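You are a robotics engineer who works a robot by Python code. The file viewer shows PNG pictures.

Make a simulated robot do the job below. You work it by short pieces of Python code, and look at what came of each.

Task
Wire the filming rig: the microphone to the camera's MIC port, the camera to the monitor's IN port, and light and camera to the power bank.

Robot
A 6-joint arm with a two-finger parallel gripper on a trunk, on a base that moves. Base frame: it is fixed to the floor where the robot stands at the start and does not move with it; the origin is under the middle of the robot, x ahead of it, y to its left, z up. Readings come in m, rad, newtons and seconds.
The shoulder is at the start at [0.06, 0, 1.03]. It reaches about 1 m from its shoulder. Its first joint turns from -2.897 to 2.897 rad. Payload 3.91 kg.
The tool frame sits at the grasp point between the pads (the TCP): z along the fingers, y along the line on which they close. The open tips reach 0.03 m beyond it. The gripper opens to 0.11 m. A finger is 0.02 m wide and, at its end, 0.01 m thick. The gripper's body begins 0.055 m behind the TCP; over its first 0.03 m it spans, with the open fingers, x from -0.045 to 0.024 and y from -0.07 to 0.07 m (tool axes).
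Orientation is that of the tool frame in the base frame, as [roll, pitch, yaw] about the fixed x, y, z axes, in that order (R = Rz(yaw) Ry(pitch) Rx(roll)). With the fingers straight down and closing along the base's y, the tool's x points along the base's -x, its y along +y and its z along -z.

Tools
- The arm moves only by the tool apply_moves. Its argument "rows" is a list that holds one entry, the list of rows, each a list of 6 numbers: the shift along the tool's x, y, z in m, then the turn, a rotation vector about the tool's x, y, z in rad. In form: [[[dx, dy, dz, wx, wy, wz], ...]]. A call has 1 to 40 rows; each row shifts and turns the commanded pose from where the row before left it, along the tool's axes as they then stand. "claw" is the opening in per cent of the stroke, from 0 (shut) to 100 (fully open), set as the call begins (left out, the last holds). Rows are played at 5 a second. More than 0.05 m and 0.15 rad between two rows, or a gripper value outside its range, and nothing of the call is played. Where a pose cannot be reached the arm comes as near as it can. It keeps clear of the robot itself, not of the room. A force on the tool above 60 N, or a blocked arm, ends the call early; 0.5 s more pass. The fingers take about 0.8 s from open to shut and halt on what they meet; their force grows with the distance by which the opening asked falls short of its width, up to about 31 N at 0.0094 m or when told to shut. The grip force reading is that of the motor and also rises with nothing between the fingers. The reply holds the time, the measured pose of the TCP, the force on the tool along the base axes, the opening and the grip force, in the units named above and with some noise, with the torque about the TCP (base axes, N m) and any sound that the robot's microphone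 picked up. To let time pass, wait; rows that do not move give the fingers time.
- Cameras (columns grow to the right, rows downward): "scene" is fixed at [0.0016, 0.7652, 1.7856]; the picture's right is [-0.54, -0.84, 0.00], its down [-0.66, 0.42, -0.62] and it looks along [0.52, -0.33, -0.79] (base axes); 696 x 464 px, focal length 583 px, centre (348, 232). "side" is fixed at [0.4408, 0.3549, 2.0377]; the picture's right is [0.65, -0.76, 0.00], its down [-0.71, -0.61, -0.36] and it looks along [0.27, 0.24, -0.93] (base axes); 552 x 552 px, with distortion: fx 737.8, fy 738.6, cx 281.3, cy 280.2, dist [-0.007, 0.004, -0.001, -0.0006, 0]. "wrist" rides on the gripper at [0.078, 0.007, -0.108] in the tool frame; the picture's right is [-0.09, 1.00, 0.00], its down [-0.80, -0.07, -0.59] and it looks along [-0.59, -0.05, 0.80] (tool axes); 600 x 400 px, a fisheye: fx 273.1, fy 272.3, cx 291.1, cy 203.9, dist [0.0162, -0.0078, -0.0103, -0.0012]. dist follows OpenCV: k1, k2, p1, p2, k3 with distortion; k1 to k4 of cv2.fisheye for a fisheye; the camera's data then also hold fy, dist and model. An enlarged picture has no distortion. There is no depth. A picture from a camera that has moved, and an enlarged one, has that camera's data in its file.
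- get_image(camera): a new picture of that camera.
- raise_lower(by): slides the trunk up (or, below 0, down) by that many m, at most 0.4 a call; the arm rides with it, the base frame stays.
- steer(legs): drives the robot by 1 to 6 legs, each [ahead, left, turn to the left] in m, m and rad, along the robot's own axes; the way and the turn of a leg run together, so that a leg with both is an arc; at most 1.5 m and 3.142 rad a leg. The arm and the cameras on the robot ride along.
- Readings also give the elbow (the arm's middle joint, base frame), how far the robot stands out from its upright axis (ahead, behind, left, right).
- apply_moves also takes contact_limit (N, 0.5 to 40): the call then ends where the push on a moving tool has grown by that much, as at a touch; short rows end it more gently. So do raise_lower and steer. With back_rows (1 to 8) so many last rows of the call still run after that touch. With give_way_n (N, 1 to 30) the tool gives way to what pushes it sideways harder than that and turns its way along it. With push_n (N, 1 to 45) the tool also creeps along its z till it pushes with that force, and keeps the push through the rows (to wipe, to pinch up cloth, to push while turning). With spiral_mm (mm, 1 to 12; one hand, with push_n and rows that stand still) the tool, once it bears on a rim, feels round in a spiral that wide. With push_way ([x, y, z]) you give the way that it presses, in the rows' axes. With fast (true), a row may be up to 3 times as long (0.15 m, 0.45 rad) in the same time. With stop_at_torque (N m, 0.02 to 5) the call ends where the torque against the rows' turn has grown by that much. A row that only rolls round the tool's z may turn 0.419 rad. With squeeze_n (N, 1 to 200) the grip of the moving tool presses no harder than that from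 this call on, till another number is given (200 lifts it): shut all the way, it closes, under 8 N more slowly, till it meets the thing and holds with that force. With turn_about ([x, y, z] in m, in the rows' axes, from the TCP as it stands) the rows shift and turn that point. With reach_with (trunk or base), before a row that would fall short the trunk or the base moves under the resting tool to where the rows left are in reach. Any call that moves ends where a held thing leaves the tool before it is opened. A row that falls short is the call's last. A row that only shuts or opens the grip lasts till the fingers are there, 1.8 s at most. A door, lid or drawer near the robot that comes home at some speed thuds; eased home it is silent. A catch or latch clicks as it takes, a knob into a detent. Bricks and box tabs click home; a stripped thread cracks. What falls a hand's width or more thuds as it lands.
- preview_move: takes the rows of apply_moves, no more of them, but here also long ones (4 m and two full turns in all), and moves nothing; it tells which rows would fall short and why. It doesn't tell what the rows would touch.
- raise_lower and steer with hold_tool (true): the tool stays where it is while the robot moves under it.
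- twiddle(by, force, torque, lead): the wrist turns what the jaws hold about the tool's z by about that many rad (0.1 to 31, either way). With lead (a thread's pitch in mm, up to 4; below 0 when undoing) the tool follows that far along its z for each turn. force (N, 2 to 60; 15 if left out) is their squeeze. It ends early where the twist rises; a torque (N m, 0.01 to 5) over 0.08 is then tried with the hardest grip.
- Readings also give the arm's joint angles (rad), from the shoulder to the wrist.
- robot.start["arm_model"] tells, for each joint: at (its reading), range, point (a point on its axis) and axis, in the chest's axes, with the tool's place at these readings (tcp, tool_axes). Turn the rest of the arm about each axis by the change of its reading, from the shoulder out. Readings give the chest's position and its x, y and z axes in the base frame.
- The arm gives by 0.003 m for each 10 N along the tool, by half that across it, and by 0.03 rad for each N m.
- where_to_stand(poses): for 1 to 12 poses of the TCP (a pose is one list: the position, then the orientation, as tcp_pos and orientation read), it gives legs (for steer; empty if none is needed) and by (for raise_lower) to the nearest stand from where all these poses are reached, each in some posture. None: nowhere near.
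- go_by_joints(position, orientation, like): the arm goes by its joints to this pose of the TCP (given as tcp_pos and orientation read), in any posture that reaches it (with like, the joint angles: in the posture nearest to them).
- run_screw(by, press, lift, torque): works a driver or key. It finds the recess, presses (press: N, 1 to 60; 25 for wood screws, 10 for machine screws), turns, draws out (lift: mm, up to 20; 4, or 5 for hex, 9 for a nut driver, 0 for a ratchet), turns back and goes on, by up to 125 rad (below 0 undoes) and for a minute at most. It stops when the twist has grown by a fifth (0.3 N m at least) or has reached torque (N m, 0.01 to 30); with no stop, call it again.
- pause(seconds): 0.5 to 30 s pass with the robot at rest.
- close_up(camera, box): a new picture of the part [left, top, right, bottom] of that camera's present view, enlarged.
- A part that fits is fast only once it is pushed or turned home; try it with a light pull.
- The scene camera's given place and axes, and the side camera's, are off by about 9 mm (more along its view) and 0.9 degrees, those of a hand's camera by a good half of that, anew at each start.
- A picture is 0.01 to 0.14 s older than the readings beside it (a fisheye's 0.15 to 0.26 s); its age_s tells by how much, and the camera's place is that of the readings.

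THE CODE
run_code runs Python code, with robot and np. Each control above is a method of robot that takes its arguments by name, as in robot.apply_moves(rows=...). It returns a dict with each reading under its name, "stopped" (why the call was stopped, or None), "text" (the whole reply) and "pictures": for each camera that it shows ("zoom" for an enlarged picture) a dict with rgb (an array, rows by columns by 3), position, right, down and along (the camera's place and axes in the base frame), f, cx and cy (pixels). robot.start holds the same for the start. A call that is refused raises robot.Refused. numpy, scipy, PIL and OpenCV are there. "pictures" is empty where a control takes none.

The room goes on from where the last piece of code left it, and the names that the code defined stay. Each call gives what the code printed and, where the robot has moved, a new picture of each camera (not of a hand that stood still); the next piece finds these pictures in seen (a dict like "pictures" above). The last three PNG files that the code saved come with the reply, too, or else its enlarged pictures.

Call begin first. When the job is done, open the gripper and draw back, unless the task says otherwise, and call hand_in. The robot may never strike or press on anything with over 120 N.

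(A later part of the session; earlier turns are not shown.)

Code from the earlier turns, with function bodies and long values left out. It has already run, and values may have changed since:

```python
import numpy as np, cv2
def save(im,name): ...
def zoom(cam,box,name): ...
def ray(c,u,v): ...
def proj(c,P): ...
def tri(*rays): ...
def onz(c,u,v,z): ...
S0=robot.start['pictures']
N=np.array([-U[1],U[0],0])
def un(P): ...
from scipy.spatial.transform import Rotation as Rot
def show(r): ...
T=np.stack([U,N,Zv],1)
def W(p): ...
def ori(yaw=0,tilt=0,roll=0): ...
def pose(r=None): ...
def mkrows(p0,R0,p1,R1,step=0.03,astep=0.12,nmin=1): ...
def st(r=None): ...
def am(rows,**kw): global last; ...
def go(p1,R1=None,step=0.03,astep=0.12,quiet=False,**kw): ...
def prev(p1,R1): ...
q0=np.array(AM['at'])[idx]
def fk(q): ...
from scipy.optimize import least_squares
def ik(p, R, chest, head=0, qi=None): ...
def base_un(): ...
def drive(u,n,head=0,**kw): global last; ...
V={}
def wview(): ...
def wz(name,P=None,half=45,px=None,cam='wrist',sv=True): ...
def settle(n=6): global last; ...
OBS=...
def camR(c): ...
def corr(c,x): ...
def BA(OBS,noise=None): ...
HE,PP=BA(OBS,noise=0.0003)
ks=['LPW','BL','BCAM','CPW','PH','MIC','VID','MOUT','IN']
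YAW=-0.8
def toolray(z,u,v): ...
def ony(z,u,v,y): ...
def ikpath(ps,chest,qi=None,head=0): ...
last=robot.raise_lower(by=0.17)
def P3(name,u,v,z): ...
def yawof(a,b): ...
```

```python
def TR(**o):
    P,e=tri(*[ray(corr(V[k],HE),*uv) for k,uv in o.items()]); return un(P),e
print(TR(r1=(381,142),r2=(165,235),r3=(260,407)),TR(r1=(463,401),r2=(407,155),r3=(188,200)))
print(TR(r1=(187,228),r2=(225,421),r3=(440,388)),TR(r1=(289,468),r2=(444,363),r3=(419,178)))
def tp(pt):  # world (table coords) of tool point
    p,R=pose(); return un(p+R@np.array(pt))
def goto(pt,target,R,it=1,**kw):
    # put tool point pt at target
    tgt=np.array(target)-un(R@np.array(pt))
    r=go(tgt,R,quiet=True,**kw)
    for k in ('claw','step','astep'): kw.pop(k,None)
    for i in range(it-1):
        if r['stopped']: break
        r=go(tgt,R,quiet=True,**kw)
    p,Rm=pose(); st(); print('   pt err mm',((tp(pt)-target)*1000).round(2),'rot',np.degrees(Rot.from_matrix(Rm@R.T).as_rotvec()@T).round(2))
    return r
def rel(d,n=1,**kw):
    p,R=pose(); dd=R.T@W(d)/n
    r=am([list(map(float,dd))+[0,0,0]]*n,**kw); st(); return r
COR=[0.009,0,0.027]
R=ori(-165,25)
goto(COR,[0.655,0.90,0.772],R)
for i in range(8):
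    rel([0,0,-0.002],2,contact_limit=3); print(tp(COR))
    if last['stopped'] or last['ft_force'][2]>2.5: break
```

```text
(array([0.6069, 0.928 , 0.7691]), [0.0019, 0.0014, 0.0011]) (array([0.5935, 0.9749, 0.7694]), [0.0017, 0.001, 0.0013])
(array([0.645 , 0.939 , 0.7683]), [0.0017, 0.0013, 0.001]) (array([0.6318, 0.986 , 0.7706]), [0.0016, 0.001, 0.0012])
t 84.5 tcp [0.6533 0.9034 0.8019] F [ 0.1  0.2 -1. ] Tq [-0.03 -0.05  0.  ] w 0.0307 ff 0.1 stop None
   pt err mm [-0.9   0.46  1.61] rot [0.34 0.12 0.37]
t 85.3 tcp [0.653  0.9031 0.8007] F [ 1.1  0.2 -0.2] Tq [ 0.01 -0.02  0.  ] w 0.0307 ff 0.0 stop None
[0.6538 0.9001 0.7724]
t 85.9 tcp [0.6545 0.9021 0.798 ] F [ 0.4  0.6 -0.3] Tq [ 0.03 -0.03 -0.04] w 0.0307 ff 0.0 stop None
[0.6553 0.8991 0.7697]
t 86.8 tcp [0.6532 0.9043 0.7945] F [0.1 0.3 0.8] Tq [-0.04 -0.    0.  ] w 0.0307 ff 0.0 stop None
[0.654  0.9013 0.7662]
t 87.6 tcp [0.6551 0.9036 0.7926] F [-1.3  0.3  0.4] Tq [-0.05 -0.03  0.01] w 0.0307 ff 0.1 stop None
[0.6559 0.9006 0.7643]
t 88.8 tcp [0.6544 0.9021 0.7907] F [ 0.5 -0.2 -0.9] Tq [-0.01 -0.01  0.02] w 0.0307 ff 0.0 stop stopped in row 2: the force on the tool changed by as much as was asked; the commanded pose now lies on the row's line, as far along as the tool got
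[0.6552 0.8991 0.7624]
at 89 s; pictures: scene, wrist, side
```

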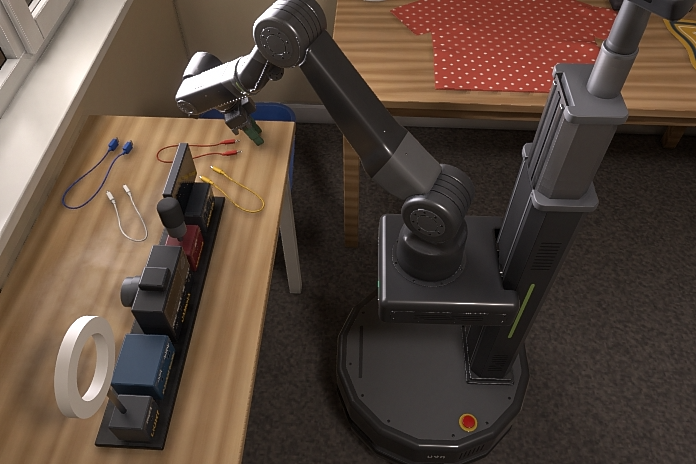

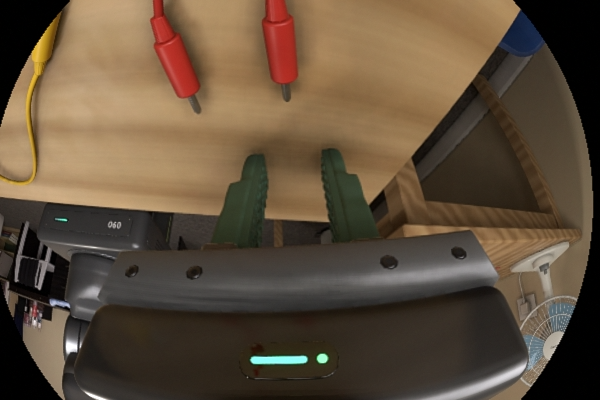

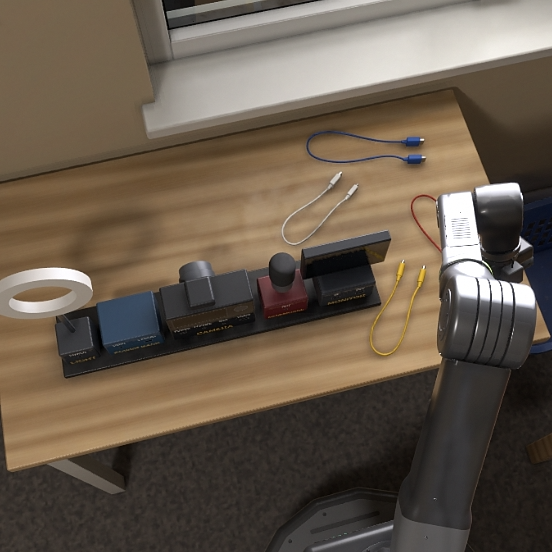

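```python
for k,z in V.items():
    p,R=z['tcp']; print(k,(R.T@(z['position']-p)*1000).round(2),(R.T@z['along']).round(4))
rel([0,0,0.01],2)
def gray(z): return cv2.cvtColor(z['rgb'],cv2.COLOR_RGB2GRAY).astype(np.float32)
def redc(z):
    im=z['rgb'].astype(float); m=np.clip((im[...,0]-1.9*im[...,1]-10)/30,0,1); yy,xx=np.mgrid[:600,:600]
    m[:150]=0
    return np.array([(m*xx).sum(),(m*yy).sum()])/m.sum()
z0=wz('t0',px=(282,60),half=40); 
for d in [[0,0,0]]*3+[[0.001,0,0]]*3+[[-0.001,0,0]]*3:
    p,R=pose(); r=am([list(map(float,R.T@W(d)))+[0,0,0]]+[[0]*6]*2)
    z=wz('t',px=(282,60),half=40,sv=False)
    print(d,(un(pose()[0])*1000).round(1),(un(z['position'])*1000).round(1),redc(z).round(1),r['joint angles'])
print(z['f'])
```

```text
b1 [  78.91    6.54 -107.95] [-0.5924 -0.051   0.804 ]
w1 [  78.91    6.54 -107.95] [-0.5924 -0.051   0.804 ]
b2 [  77.61    9.75 -108.35] [-0.5892 -0.0545  0.8062]
w2 [  77.61    9.75 -108.35] [-0.5892 -0.0545  0.8062]
b3 [  78.5     6.64 -110.66] [-0.5922 -0.0529  0.8041]
w3 [  78.5     6.64 -110.66] [-0.5922 -0.0529  0.8041]
b4 [  77.78    7.16 -109.42] [-0.593  -0.0499  0.8036]
w4 [  77.78    7.16 -109.42] [-0.593  -0.0499  0.8036]
p1 [  76.57    8.16 -110.62] [-0.5928 -0.0534  0.8036]
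p2 [  78.16    7.11 -108.7 ] [-0.5898 -0.0556  0.8057]
p3 [  78.67    8.64 -108.63] [-0.5928 -0.0555  0.8035]
p4 [  77.3     6.47 -107.49] [-0.5926 -0.0536  0.8038]
p5 [  77.57    7.11 -108.11] [-0.5908 -0.0506  0.8053]
p6 [  77.77    6.18 -109.7 ] [-0.5912 -0.0528  0.8048]
p7 [  77.59    7.07 -109.94] [-0.5932 -0.0549  0.8032]
p8 [  77.48    7.2  -110.6 ] [-0.5915 -0.051   0.8047]
p9 [  76.15    6.28 -108.87] [-0.593  -0.0489  0.8037]
f1 [  76.15    6.28 -108.87] [-0.593  -0.0489  0.8037]
f2 [  76.15    6.28 -108.87] [-0.593  -0.0489  0.8037]
r1 [  77.83    8.55 -108.49] [-0.5928 -0.0527  0.8036]
r2 [  78.03    7.58 -109.58] [-0.5907 -0.0516  0.8053]
r3 [  78.27    7.6  -109.67] [-0.5903 -0.0492  0.8056]
t 89.4 tcp [0.6532 0.9021 0.8   ] F [ 0.6  0.3 -0.6] Tq [-0.04 -0.04 -0.02] w 0.0307 ff 0.1 stop None
[0, 0, 0] [653.3 902.2 799.9] [ 629.8 1016.2  867. ] [307.  265.6] [0.433, 0.911, 0.0, 1.23, -0.274, 1.347, 2.559]
[0, 0, 0] [653.3 902.2 799.9] [ 629.8 1016.2  867. ] [307.  265.5] [0.433, 0.911, 0.0, 1.23, -0.274, 1.347, 2.559]
[0, 0, 0] [653.3 902.2 799.9] [ 629.8 1016.2  867. ] [307.4 265.7] [0.433, 0.911, 0.0, 1.23, -0.274, 1.347, 2.559]
[0.001, 0, 0] [654.6 901.7 801.4] [ 630.8 1017.2  868. ] [295.6 263.2] [0.435, 0.911, 0.0, 1.229, -0.276, 1.347, 2.557]
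[0.001, 0, 0] [655.3 903.1 800.5] [ 632.  1016.4  867.7] [282.5 260.1] [0.436, 0.913, 0.0, 1.227, -0.276, 1.349, 2.555]
[0.001, 0, 0] [656.5 903.  800.6] [ 632.4 1015.1  866.3] [272.7 263.6] [0.436, 0.915, 0.0, 1.223, -0.276, 1.351, 2.553]
[-0.001, 0, 0] [654.9 903.6 801.9] [ 630.7 1015.2  868. ] [290.2 262. ] [0.435, 0.911, 0.0, 1.229, -0.276, 1.349, 2.557]
[-0.001, 0, 0] [654.6 902.  801. ] [ 630.2 1015.4  866.9] [304.8 261.1] [0.433, 0.909, 0.0, 1.23, -0.274, 1.347, 2.559]
[-0.001, 0, 0] [653.  903.2 800.4] [ 628.2 1015.2  867.2] [319.9 260.7] [0.431, 0.908, 0.0, 1.234, -0.274, 1.347, 2.56]
1134.5
at 96 s; pictures: scene, wrist, side, t0.png
```

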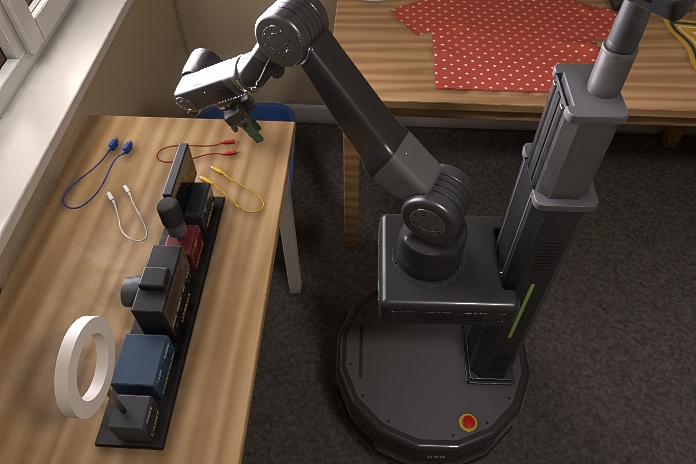

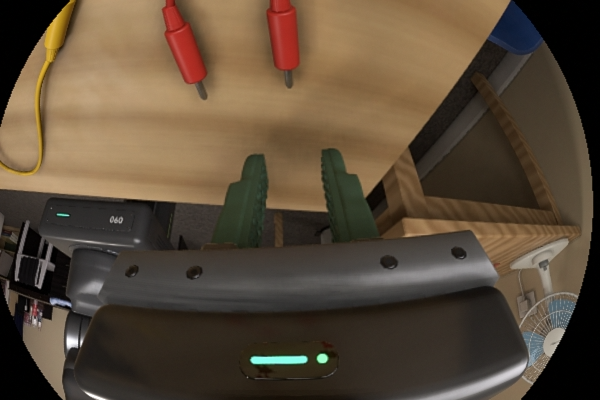

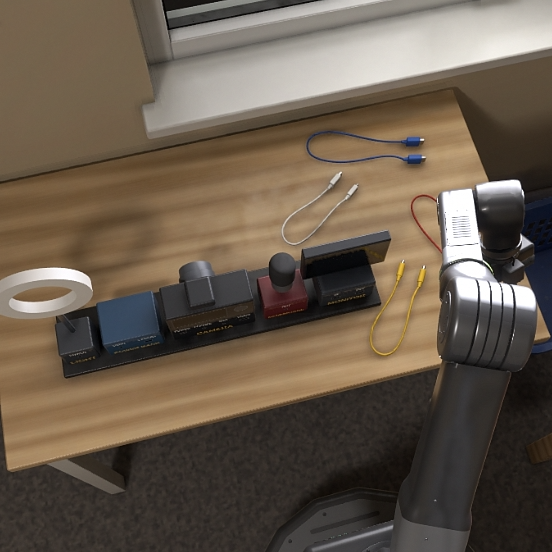

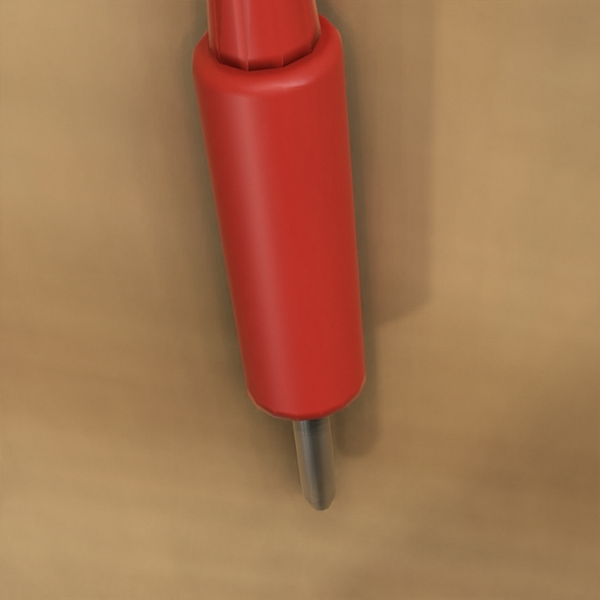

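```python
uniq={}
for k,z in V.items():
    uniq[tuple(z['tcp'][0])]=z
tc0=np.mean([z['tcp'][1].T@(z['position']-z['tcp'][0]) for z in uniq.values()],0)
Rc0=Rot.from_matrix([z['tcp'][1].T@camR(z) for z in uniq.values()]).mean().as_matrix()
print(tc0,Rc0, np.std([z['tcp'][1].T@(z['position']-z['tcp'][0]) for z in uniq.values()],0))
def campose2tool(c):
    R=Rot.from_matrix(camR(c)).as_matrix()@Rc0.T; return np.array(c['position'])-R@tc0,R
for k,z in V.items():
    p,R=z['tcp']; p2,R2=campose2tool(z)
    Rm=Rot.from_matrix([R,R2]).mean().as_matrix()
    z['est']=((p+np.array(z['position'])-Rm@tc0)/2,Rm)
def mkcam(z,x,dp=np.zeros(3),dr=np.zeros(3),tool=False):
    p,R=(np.zeros(3),np.eye(3)) if tool else z['est']
    R=Rot.from_rotvec(dr).as_matrix()@R; p=p+dp
    d=dict(z); d['position']=p+R@(tc0+x[:3]); Rc=R@Rc0@Rot.from_rotvec(x[3:6]).as_matrix()
    d['right'],d['down'],d['along']=Rc.T; return d
OBS['r1']=dict(R1t=(381,142),R1r=(463,401),R2t=(187,228),R2r=(289,468))
OBS['r2']=dict(R1t=(165,235),R1r=(407,155),R2t=(225,421),R2r=(444,363))
OBS['r3']=dict(R1t=(260,407),R1r=(188,200),R2t=(440,388),R2r=(419,178))
FO=[('f1',0,0.0549,(139,191)),('f1',1,0.0549,(126,267)),('f2',0,-0.0549,(437,188)),('f2',1,-0.0549,(463,266)),
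    ('r2',0,-0.01535,(164,546)),('r2',0,0.01535,(378,529)),('r3',0,-0.01535,(336,514)),('r3',0,0.01535,(529,498))]
def BA2(OBS):
    names=sorted({k for o in OBS.values() for k in o}); views=list(OBS)
    pk=sorted({tuple(V[v]['tcp'][0]) for v in views}); pi={v:pk.index(tuple(V[v]['tcp'][0])) for v in views}
    P0=np.array([tri(*[ray(V[v],*OBS[v][k]) for v in OBS if k in OBS[v]])[0] for k in names]); n3=3*len(names)
    def res(x):
        P=x[11:11+n3].reshape(-1,3); E=x[11+n3:].reshape(-1,6)
        out=[x[:3]/0.004,x[3:6]/0.008,(E[:,:3]/0.0005).ravel(),(E[:,3:]/0.0018).ravel(),[(x[6]+x[7])/0.0005,x[10]/0.001]]
        for v in views:
            c=mkcam(V[v],x,E[pi[v],:3],E[pi[v],3:])
            for k,uv in OBS[v].items(): out.append((proj(c,P[names.index(k)])-uv)/(0.7 if v[0]=='p' else 1.5))
        for v,j,y,uv in FO:
            out.append((proj(mkcam(V[v],x,tool=True),[x[6+j],y+np.sign(y)*x[10],x[8+j]*0+x[8]])-uv)/1.5)
        out.append([x[9]])
        A=np.array([un(P[names.index(k)]) for k in ks])
        out.append((A[:,2]-A[:,2].mean())/0.0001); out.append((A[:,1]-np.polyval(np.polyfit(A[:,0],A[:,1],1),A[:,0]))/0.0001)
        return np.concatenate(out)
    s=least_squares(res,np.r_[np.zeros(6),0.009,-0.009,0.027,0,0,P0.ravel(),np.zeros(6*len(pk))],x_scale=0.001)
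    x=s.x; P=dict(zip(names,x[11:11+n3].reshape(-1,3))); cov=np.linalg.pinv(s.jac.T@s.jac)
    print('HE',x[:3]*1000,np.degrees(x[3:6]),'sd',np.sqrt(np.diag(cov))[:6]*[1e3,1e3,1e3,57,57,57],'chi',np.sum(s.fun**2),len(s.fun)-len(x)); print('finger',x[6:11]*1000)
    print('pose corr sd',x[11+n3:].reshape(-1,6).std(0))
    for v,j,y,uv in FO: print((proj(mkcam(V[v],x,tool=True),[x[6+j],y+np.sign(y)*x[10],x[8]])-uv).round(1),end='')
    print()
    for k in names: print(k,un(P[k]))
    return x[:6],P
HE2,PP=BA2(OBS)
A=np.array([un(PP[k]) for k in ks]); cf=np.polyfit(A[:,0],A[:,1],1); print(cf,np.degrees(cf[0]))
```

```text
[ 0.0777  0.0073 -0.1091] [[-0.0883 -0.8014 -0.5916]
 [ 0.9961 -0.071  -0.0525]
 [ 0.0001 -0.594   0.8045]] [0.0007 0.001  0.0009]
HE [-2.9336 -2.5561  0.0464] [-0.2337  0.089  -0.1156] sd [0.515  0.3449 1.14   0.1257 0.1133 0.0771] chi 54.565633146353505 105
finger [ 9.1473 -9.3032 27.7228  0.      0.7134]
pose corr sd [0.0003 0.0003 0.0003 0.0005 0.0006 0.0007]
[-0.8 -0.3][0.4 0.6][-0.7 -0. ][-0.9 -0.6][ 1.2 -0.3][ 0.3 -0.2][-0.6 -0.1][-0.6  0.6]
At [0.4551 1.222  0.7763]
B1c [0.6107 1.2538 0.7807]
B1t [0.6317 1.2489 0.7782]
B2c [0.6012 1.2151 0.7806]
B2t [0.6224 1.2102 0.7783]
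BCAM [0.028  0.9677 0.806 ]
BL [-0.0202  0.9683  0.806 ]
CPW [0.0903 0.9668 0.806 ]
Ct [0.4794 1.191  0.7724]
IN [0.3657 0.9629 0.806 ]
LPW [-0.0912  0.9693  0.806 ]
MIC [0.1625 0.9658 0.806 ]
MOUT [0.2746 0.9642 0.806 ]
PH [0.1264 0.9663 0.806 ]
R1r [0.5929 0.9748 0.7674]
R1t [0.6064 0.9269 0.7669]
R2r [0.632  0.9858 0.7685]
R2t [0.6453 0.9379 0.7663]
VID [0.1986 0.9653 0.806 ]
[-0.0141  0.9681] -0.8098552855377383
at 96 s; pictures: none, as the robot has not moved
```

```python
PORT={k:np.array([un(PP[k])[0],np.polyval(cf,un(PP[k])[0]),0.806]) for k in ks}
class E: pass
E.p,E.R=V['t']['est']; E.vp=0.0005**2; E.vr=0.0018**2; E.lastmeas=None; E.lastcam=None
def upd(p,R,sp=0.0007,sr=0.0025):
    k=E.vp/(E.vp+sp**2); E.p=E.p+k*(p-E.p); E.vp*=1-k
    k=E.vr/(E.vr+sr**2); E.R=Rot.from_rotvec(k*Rot.from_matrix(R@E.R.T).as_rotvec()).as_matrix()@E.R; E.vr*=1-k
def mpose(r): return np.array(r['tcp_pos']),Rot.from_euler('xyz',r['orientation']).as_matrix()
def absorb(r,reset=False):
    p,R=mpose(r)
    if reset or np.linalg.norm(p-E.p)>0.004 or np.linalg.norm(Rot.from_matrix(R@E.R.T).as_rotvec())>0.014:
        if not reset: print('   (filter reset, off by',(un(p-E.p)*1000).round(1),np.degrees(Rot.from_matrix(R@E.R.T).as_rotvec()@T).round(2),')')
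        E.vp=1;E.vr=1;E.lastmeas=None;E.lastcam=None
    if E.lastmeas is None or np.linalg.norm(p-E.lastmeas)>0.00025: upd(p,R); E.lastmeas=p
    if 'wrist' in r.get('pictures',{}): abscam(r['pictures']['wrist'])
def abscam(c):
    if E.lastcam is None or np.linalg.norm(c['position']-E.lastcam)>0.00025:
        _,R=campose2tool(c); upd(np.array(c['position'])-E.R@tc0,R); E.lastcam=np.array(c['position'])
def pose(r=None): return E.p.copy(),E.R.copy()
def am(rows,**kw):
    global last
    last=robot.apply_moves(rows=[rows],**kw)
    p0=E.p.copy()
    for w in rows:
        E.p=E.p+E.R@np.array(w[:3],float); E.R=E.R@Rot.from_rotvec(np.array(w[3:],float)).as_matrix()
    d=np.linalg.norm(E.p-p0); E.vp+=0.00012**2*(d>0)+d*d*E.vr+(0.002*d)**2; E.vr+=0.0003**2*(d>0)
    absorb(last,reset=bool(last['stopped']) or any(k in kw for k in('push_n','give_way_n','reach_with')))
    return last
def drive(u,n,head=0,**kw):
    global last
    x,y,h=last['robot x, y, heading']; d=W([u,n,0])[:2]-[x,y]
    a=d@[np.cos(h),np.sin(h)];l=d@[-np.sin(h),np.cos(h)]
    t=np.arctan2(N[1],N[0])+np.radians(head)-h
    legs=[[float(a),float(l),0]]
    if abs(t)>0.03: legs.append([0,0,float(t)])
    last=robot.steer(legs=legs,**kw); absorb(last,True); print('base',base_un(),last['stopped']); st()
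def trunk(z,**kw):
    global last
    last=robot.raise_lower(by=float(z-last['chest position'][2]),**kw); absorb(last,True); print('chest',last['chest position'][2]); st()
def wait(s=0.5):
    global last
    last=robot.pause(seconds=s); return un(np.array(last['ft_force']))
def wz(name,P=None,half=45,px=None,sv=True):
    c=robot.get_image(camera='wrist')['pictures']['wrist']; abscam(c); c['est']=pose()
    u,v=proj(mkcam(c,HE2),W(P)) if px is None else px
    u=np.clip(u,half,600-half);v=np.clip(v,half,400-half)
    z=robot.close_up(camera='wrist',box=[int(round(u-half)),int(round(v-half)),int(round(u+half)),int(round(v+half))])['pictures']['zoom']
    z['est']=pose(); z['tcp']=mpose(last); V[name]=z
    if sv: save(z['rgb'],name+'.png')
    return z
def cam(name,tool=False): return mkcam(V[name],HE2,tool=tool)
def P3(name,u,v,z): return un(onz(cam(name),u,v,z))
def TR(**o):
    P,e=tri(*[ray(cam(k),*uv) for k,uv in o.items()]); return un(P),e
def fdir(yaw): y=np.radians(yaw); return np.array([-np.sin(y),np.cos(y),0])
def mark(name,Ps,out=None,col=(0,255,0)):
    im=V[name]['rgb'].copy()
    for P in Ps:
        u,v=proj(cam(name),W(P)); cv2.drawMarker(im,(int(round(u)),int(round(v))),col,cv2.MARKER_CROSS,9,1)
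    save(im,(out or name)+'.png')
tip=un(PP['R2t']); yw=yawof(tip,un(PP['R2r'])); print(yw)
g=tip-fdir(yw)*0.0357; R=ori(yw,25)
goto(COR,[g[0],g[1],0.785],R,claw=24)
goto(COR,[g[0],g[1],0.768],R,step=0.005)
goto(COR,[g[0],g[1],0.763],R,step=0.002)
wait(); wz('g',tip-fdir(yw)*0.025,55); mark('g',[tip,un(PP['R2r'])])
```

```text
-164.54296538985614
t 96.9 tcp [0.635 0.976 0.814] F [ 0.3 -0.3  0.3] Tq [ 0.01 -0.01 -0.01] w 0.0267 ff 0.0 stop None
   pt err mm [0.16 0.53 0.7 ] rot [ 0.02 -0.04 -0.08]
t 98.1 tcp [0.6351 0.975  0.7968] F [ 0.  -0.4 -0.1] Tq [ 0.01 -0.02  0.  ] w 0.0267 ff 0.0 stop None
   pt err mm [ 0.27 -0.43  0.57] rot [ 0.04 -0.06 -0.01]
t 98.9 tcp [0.6352 0.9754 0.7914] F [0.8 0.3 1.5] Tq [-0.03  0.02 -0.01] w 0.0267 ff 0.0 stop None
   pt err mm [ 0.3  -0.08  0.08] rot [ 0.01 -0.06 -0.01]
at 99 s; pictures: scene, wrist, side, g.png
```

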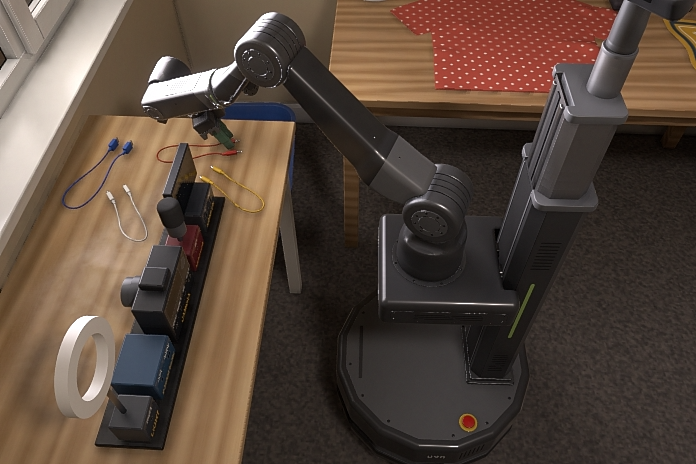

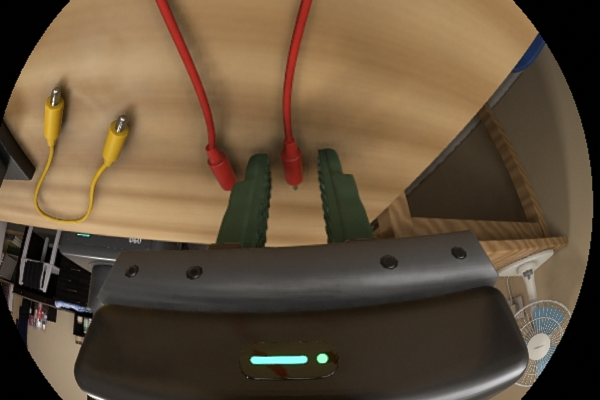

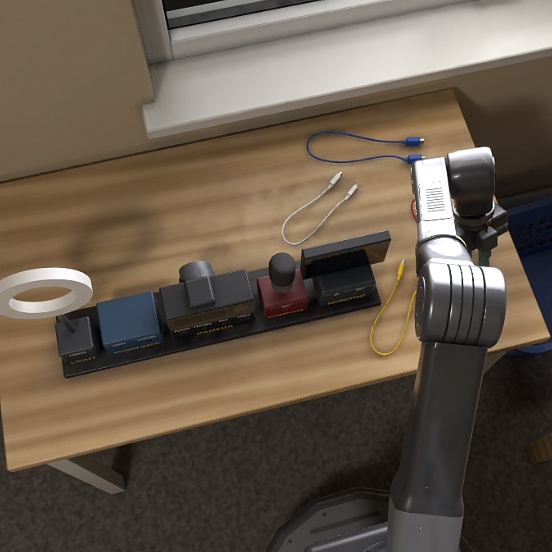

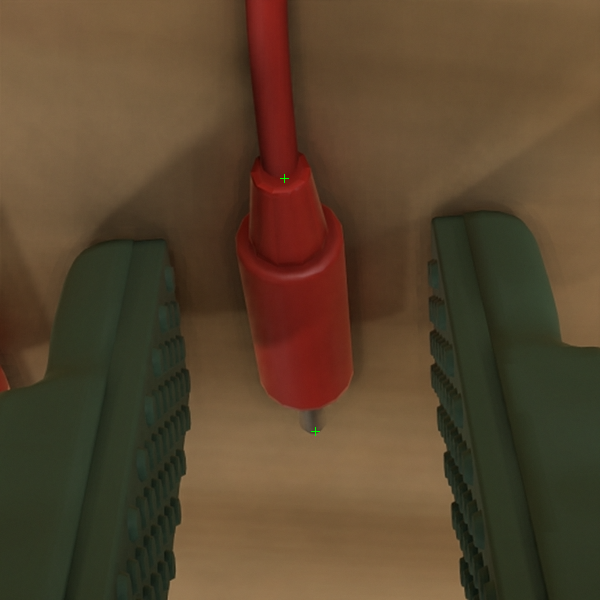

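```python
Z6=[0,0,0,0,0,0]
def grip(c=0,n=6,**kw):
    am([Z6]*n,claw=c,**kw); st()
grip(0)
wait(); wz('g1',px=(293,165),half=40)
pg,Rg=pose()
rel([0,0,0.03],6); wait(); wz('g2',px=(293,165),half=40)
```

```text
t 101.1 tcp [0.6355 0.975  0.7915] F [-1.1  1.8  1.5] Tq [0.   0.09 0.  ] w 0.0092 ff 30.9 stop None
t 103.1 tcp [0.6356 0.9751 0.8211] F [-0.6  0.2  0.1] Tq [ 0.02 -0.01  0.01] w 0.0092 ff 31.0 stop None
at 104 s; pictures: scene, wrist, side, g1.png, g2.png
```

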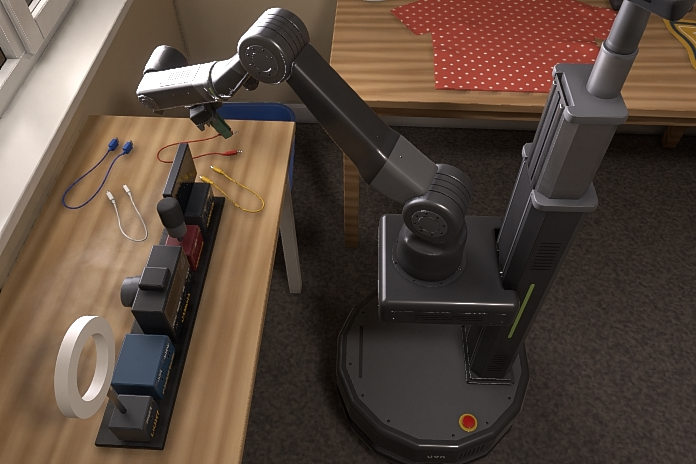

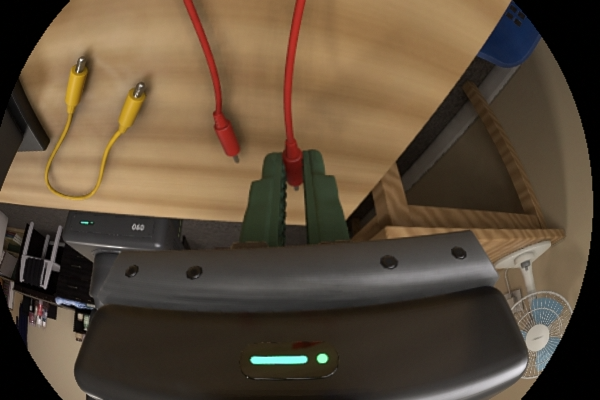

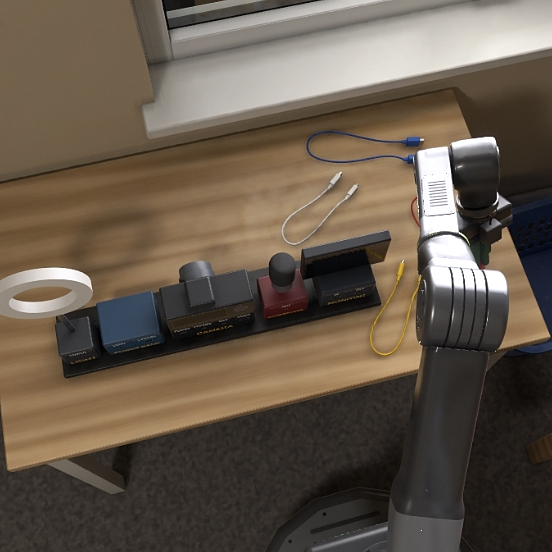

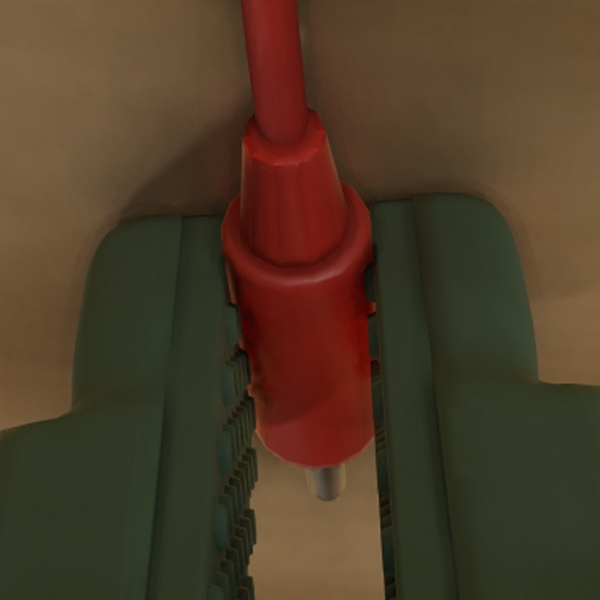

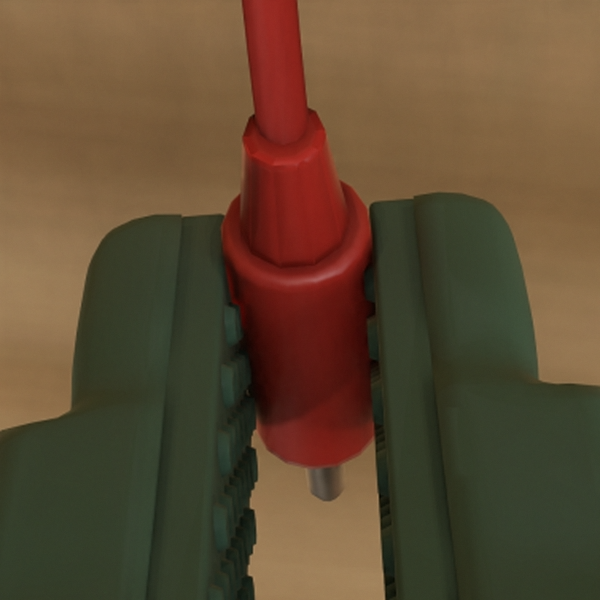

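```python
def tipfit(name,uv,pred):
    o,d=ray(cam(name,True),*uv); q=o+d*((pred-o)@d); print('tip pred',pred,'fit',q,'diff mm',((q-pred)*1000).round(2)); return q
TIP=tipfit('g2',(325.5,497),Rg.T@(W(tip)-pg)); AX=Rg.T@W(fdir(yw)); print(AX)
o,d=ray(cam('g2',True),284,139); q=TIP-AX*0.05; q2=o+d*((q-o)@d); print('rear',(q2-q)*1000)
go([0.62,1.0,1.0],ori(yw,25),step=0.02)
go([0.62,0.98,1.20],ori(-120,25),step=0.02)
go([0.60,0.93,1.22],ori(YAW,25),step=0.015,astep=0.08)
print(last['joint angles']); wait(1.5)
```

```text
tip pred [-0.024  -0.0003  0.039 ] fit [-0.0246 -0.0002  0.0387] diff mm [-0.54  0.1  -0.36]
[-0.9062  0.0006  0.4229]
rear [-1.2754  0.1042 -0.555 ]
t 106.3 tcp [0.6198 0.9996 1.    ] F [-0.9 -0.1 -0.1] Tq [ 0.    0.   -0.01] w 0.0092 ff 30.7 stop None
   err [-0.2006 -0.3616 -0.    ] [-0.   -0.02 -0.01]
   (filter reset, off by [  2.    5.3 -47.3] [ 0.15 -0.29 -9.7 ] )
t 108.8 tcp [0.622  0.9853 1.1527] F [ 0.5 -0.5 -0.1] Tq [-0.01 -0.01  0.  ] w 0.0092 ff 31.1 stop None
   err [  2.0113   5.3054 -47.3   ] [ 0.15 -0.29 -9.7 ]
t 115.0 tcp [0.5985 0.9292 1.2211] F [ 0.5 -0.2 -0.9] Tq [ 0.01 -0.03  0.01] w 0.0092 ff 31.0 stop None
   err [-1.5388 -0.8177  1.0902] [ 0.17  0.12 -0.09]
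[0.492, 0.34, 0.0, 0.845, 0.197, 1.557, -0.429]
at 117 s; pictures: scene, wrist, side
```

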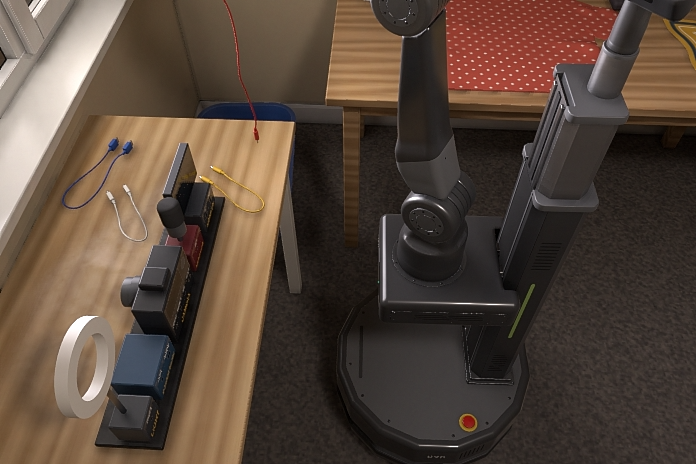

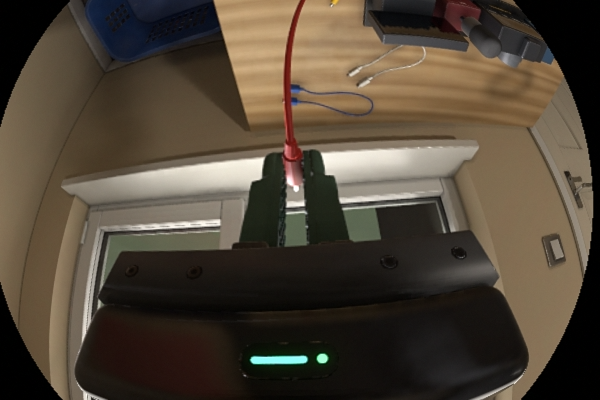

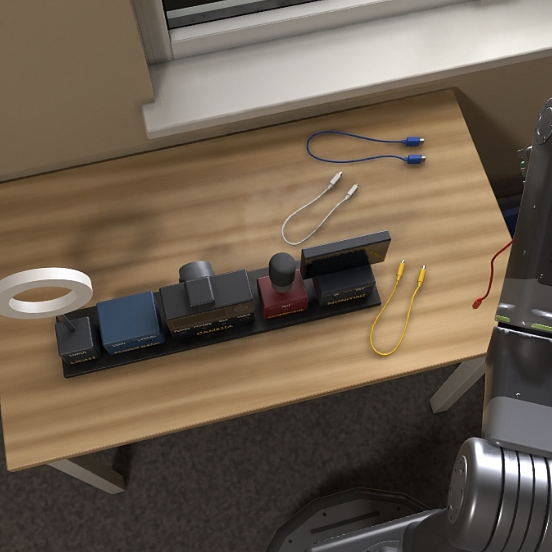

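```python
FX={'side':[([160,290,260,350],dict(CPW=(129,347),PH=(242,320),MIC=(353,295),VID=(464,269))),([310,260,380,320],dict(IN=(204,336))),([60,320,170,380],dict(LPW=(100,310),BL=(305,262),BCAM=(444,231))),([380,115,450,185],dict(B1c=(265,190),B2c=(278,328),B1t=(349,194),B2t=(363,330))),([305,155,375,225],dict(At=(290,132),Ct=(420,226))),([385,220,495,330],dict(R1t=(404,359),R2t=(492,309),R1r=(326,253),R2r=(416,200)))],
'scene':[([80,320,220,460],dict(LPW=(353,325),BL=(388,197),BCAM=(411,115))),([90,120,270,250],dict(IN=(442,336),MOUT=(411,456),R2t=(563,74),R1t=(569,111),R2r=(493,83),R1r=(499,123),B1t=(122,62),B2t=(171,72),At=(86,252),Ct=(146,231))),([120,170,240,350],dict(CPW=(340,400),MIC=(362,316),VID=(373,277),MOUT=(394,200)))]}
FC={}
for cn,L in FX.items():
    cs=[robot.close_up(camera=cn,box=b)['pictures']['zoom'] for b,_ in L]
    def res(x):
        out=[x[:3]/0.01,x[3:]/0.016]
        for c,(b,o) in zip(cs,L):
            cc=corr(c,x)
            for k,uv in o.items(): out.append((proj(cc,PP[k])-uv)/c['f']*1.3/0.0005)
        return np.concatenate(out)
    s=least_squares(res,np.zeros(6),x_scale=0.001); FC[cn]=s.x; print(cn,s.x,np.sqrt(np.mean(s.fun**2)),np.abs(s.fun).max())
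def fz(name,cn,P=None,half=40,px=None,sv=True):
    c=S0[cn]; H,Wd=c['rgb'].shape[:2]
    u,v=proj(corr(c,FC[cn]),W(P)) if px is None else px
    hw=half*Wd/H; u=np.clip(u,hw,Wd-hw);v=np.clip(v,half,H-half)
    z=robot.close_up(camera=cn,box=[int(round(u-hw)),int(round(v-half)),int(round(u+hw)),int(round(v+half))])['pictures']['zoom']
    z['fixed']=cn; V[name]=z
    if sv: save(z['rgb'],name+'.png')
    return z
for cn in FC: V[cn]=dict(S0[cn],fixed=cn)
def cam(name,tool=False):
    z=V[name]
    return corr(z,FC[z['fixed']]) if 'fixed' in z else mkcam(z,HE2,tool=tool)
print(TR(scene=(257,141),side=(474,309)),tp(TIP))
for a,b in [((295,122),(549,340)),((89,116),(454,88)),((163,449),(65,376)),((225,198),(381,303))]: print(TR(scene=a,side=b))
print(P3('side',9,469,0.761),P3('side',549,340,0.761))
fz('a','scene',px=(256,125),half=30); fz('b','side',px=(482,295),half=30);
```

```text
side [ 0.0074 -0.0043  0.0022  0.0067 -0.001   0.0071] 0.6984798329265924 1.8129199693796687
scene [ 0.0109  0.0026 -0.0039  0.0014  0.0028  0.0099] 0.9974594042775079 2.933279712119905
(array([0.5934, 0.8801, 0.8148]), [0.0014, 0.0014]) [0.5992 0.9678 1.1965]
(array([0.7206, 0.8037, 0.7666]), [0.0015, 0.0015])
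(array([0.742 , 1.3657, 0.752 ]), [0.001, 0.001])
(array([-0.13  ,  0.9521,  0.7685]), [0.0017, 0.0017])
(array([0.4493, 0.9441, 0.7672]), [0.0011, 0.0011])
[-0.2473  0.8197  0.761 ] [0.7229 0.8034 0.761 ]
at 118 s; pictures: a.png, b.png
```

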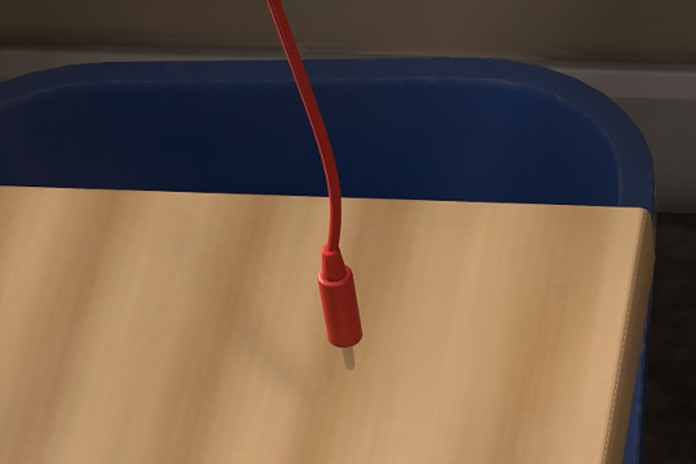

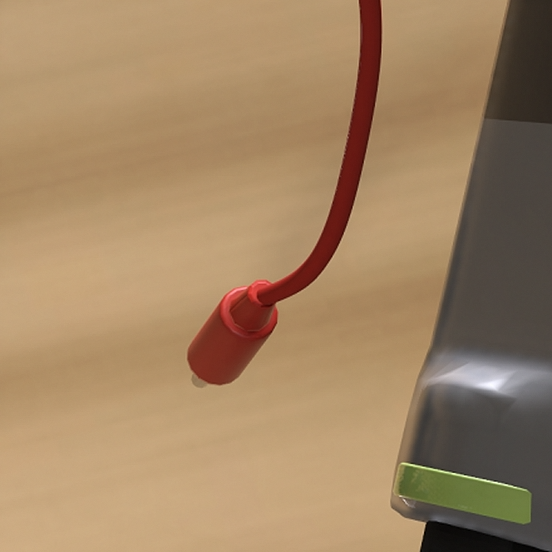

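```python
RI=ori(YAW,25)
goto(TIP,[0.02,0.965,1.197],RI,step=0.015)
wait(2)
goto(TIP,[0.03,0.965,1.14],RI,step=0.008)
goto(TIP,[0.12,0.96,1.06],RI,step=0.01)
wait(0.5); print(last['joint angles'])
```

```text
t 126.6 tcp [0.0198 0.9254 1.2195] F [-0.3  0.6  0.4] Tq [ 0.02  0.01 -0.04] w 0.0092 ff 31.5 stop None
   pt err mm [ 0.57 -0.92 -2.1 ] rot [ 0.11 -0.01  0.04]
t 130.8 tcp [0.0298 0.9263 1.1641] F [-0.3 -1.  -0.6] Tq [ 0.01 -0.02 -0.01] w 0.0092 ff 31.3 stop None
   pt err mm [ 0.52 -0.03 -0.51] rot [ 0.07 -0.01  0.03]
t 134.5 tcp [0.1197 0.9218 1.0839] F [-0.6  0.9  0. ] Tq [-0.    0.04  0.01] w 0.0092 ff 30.9 stop None
   pt err mm [ 0.52  0.35 -0.8 ] rot [-0.02 -0.04 -0.03]
[-0.658, 0.26, 0.0, 1.41, -0.298, 1.141, 0.763]
at 136 s; pictures: scene, wrist, side
```

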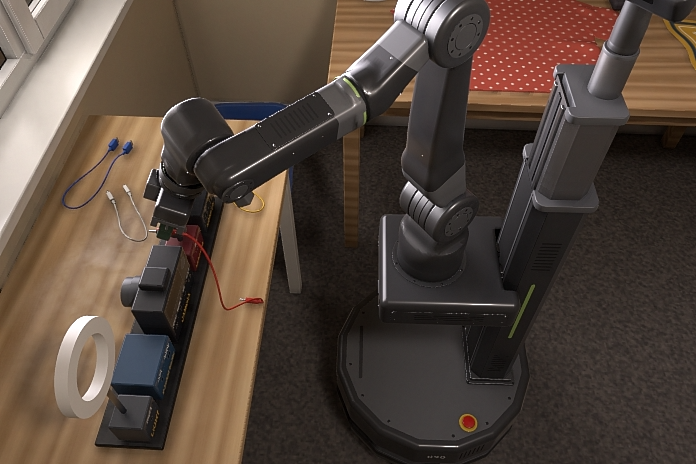

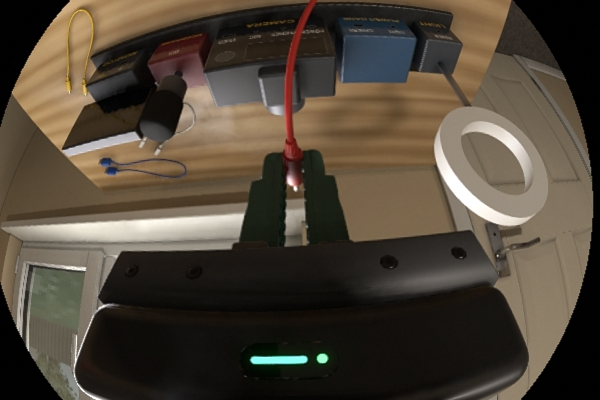

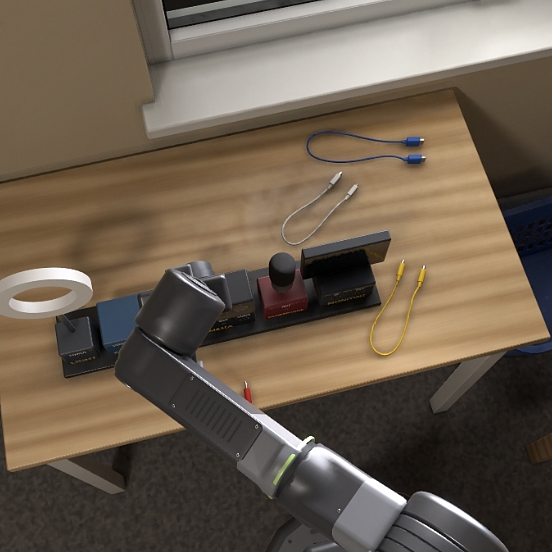

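```python
fz('a','scene',px=(235,285),half=40); fz('b','side',px=(245,392),half=35)
print(P3('side',245,380,0.766),P3('scene',242,299,0.766),P3('scene',263,301,0.766))
```

```text
[0.1753 0.8682 0.766 ] [0.1769 0.8611 0.766 ] [0.1738 0.8175 0.766 ]
at 136 s; pictures: a.png, b.png
```

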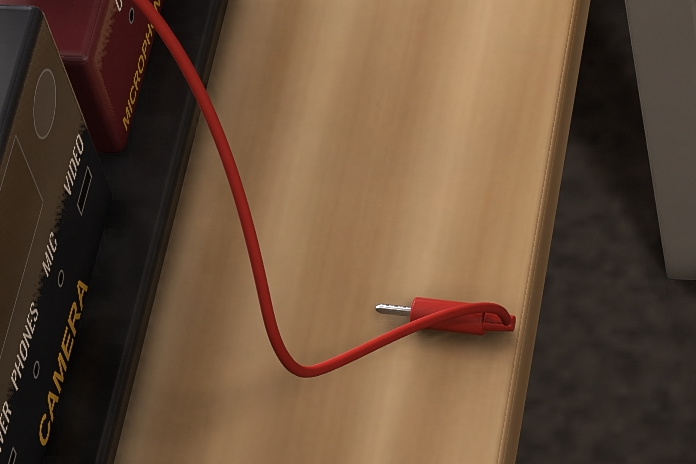

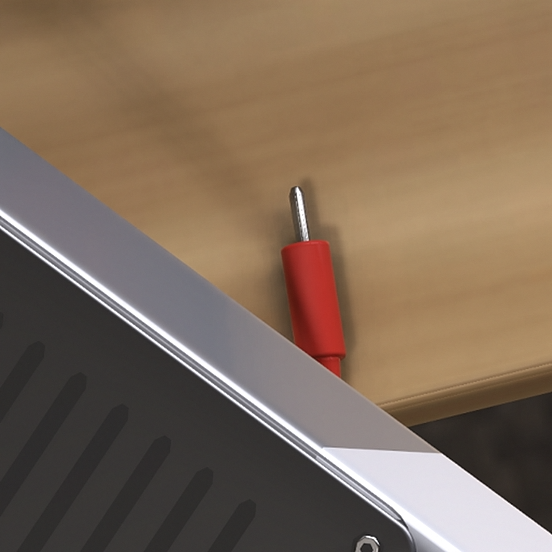

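```python
goto(TIP,[0.14,0.955,0.99],RI,step=0.007); wait(0.5)
fz('a','scene',px=(235,285),half=70)
goto(TIP,[0.15,0.95,0.92],RI,step=0.007); wait(0.5)
fz('b','scene',px=(235,285),half=70);
```

```text
t 139.0 tcp [0.1394 0.9162 1.0145] F [-0.4  0.2  0. ] Tq [ 0.01  0.01 -0.02] w 0.0092 ff 31.0 stop None
   pt err mm [ 0.14 -0.24 -0.22] rot [ 0.01 -0.01 -0.02]
t 142.2 tcp [0.1498 0.9112 0.9446] F [ 0.  -0.2  0.3] Tq [-0.01  0.02  0.01] w 0.0092 ff 30.8 stop None
   pt err mm [ 0.58 -0.24 -0.09] rot [-0.02 -0.01 -0.03]
at 143 s; pictures: scene, wrist, side, a.png, b.png
```

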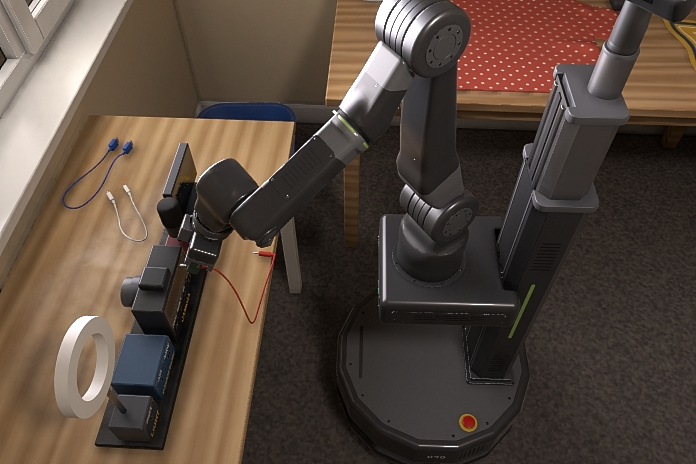

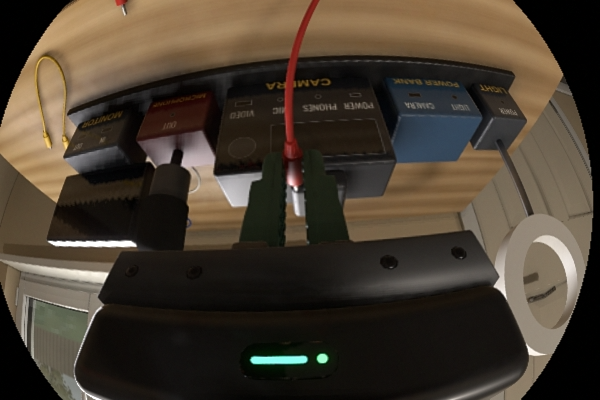

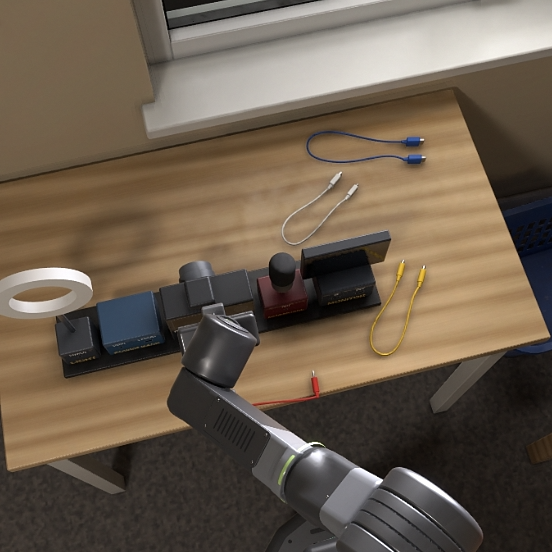

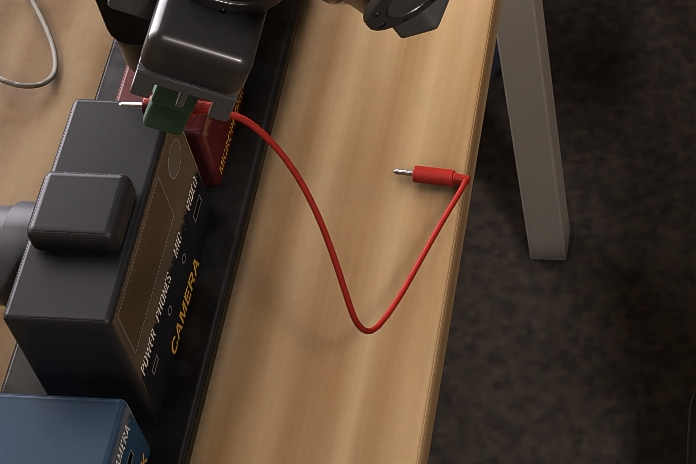

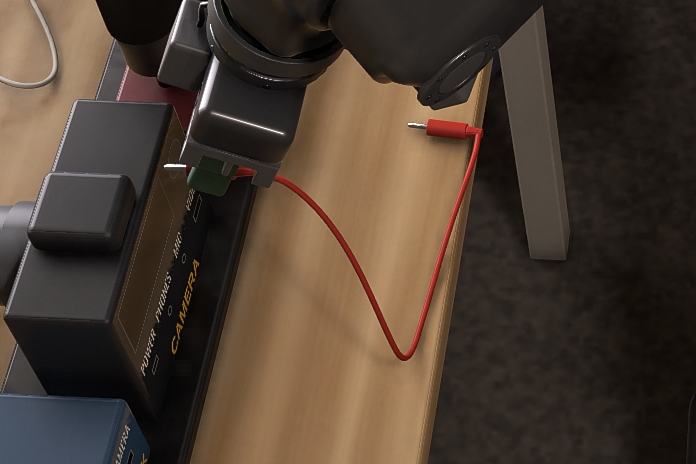

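```python
ims=[]
for p in ([0.155,0.955,0.89],[0.16,0.957,0.86],[0.1625,0.958,0.835]):
    goto(TIP,p,RI,step=0.005); wait(0.5)
    z=fz('a','scene',px=(245,275),half=70,sv=False); ims.append(z['rgb'][:,150:560])
save(np.hstack(ims),'a.png')
fz('b','side',px=(315,385),half=45);
```

```text
t 144.7 tcp [0.1538 0.9165 0.9146] F [ 0.7 -1.3 -0.4] Tq [-0.02  0.03  0.02] w 0.0092 ff 31.3 stop None
   pt err mm [-0.48  0.11 -0.06] rot [-0.02  0.01 -0.04]
t 146.8 tcp [0.1596 0.9181 0.8846] F [0.3 0.1 0.2] Tq [ 0.    0.01 -0.01] w 0.0092 ff 31.3 stop None
   pt err mm [ 0.36 -0.29 -0.12] rot [-0.02 -0.01 -0.03]
t 148.9 tcp [0.1619 0.9193 0.8593] F [ 0.5 -0.5 -0.2] Tq [-0.02 -0.01  0.  ] w 0.0092 ff 30.7 stop None
   pt err mm [ 0.16 -0.09 -0.42] rot [-0.02  0.   -0.02]
at 150 s; pictures: scene, wrist, side, a.png, b.png
```

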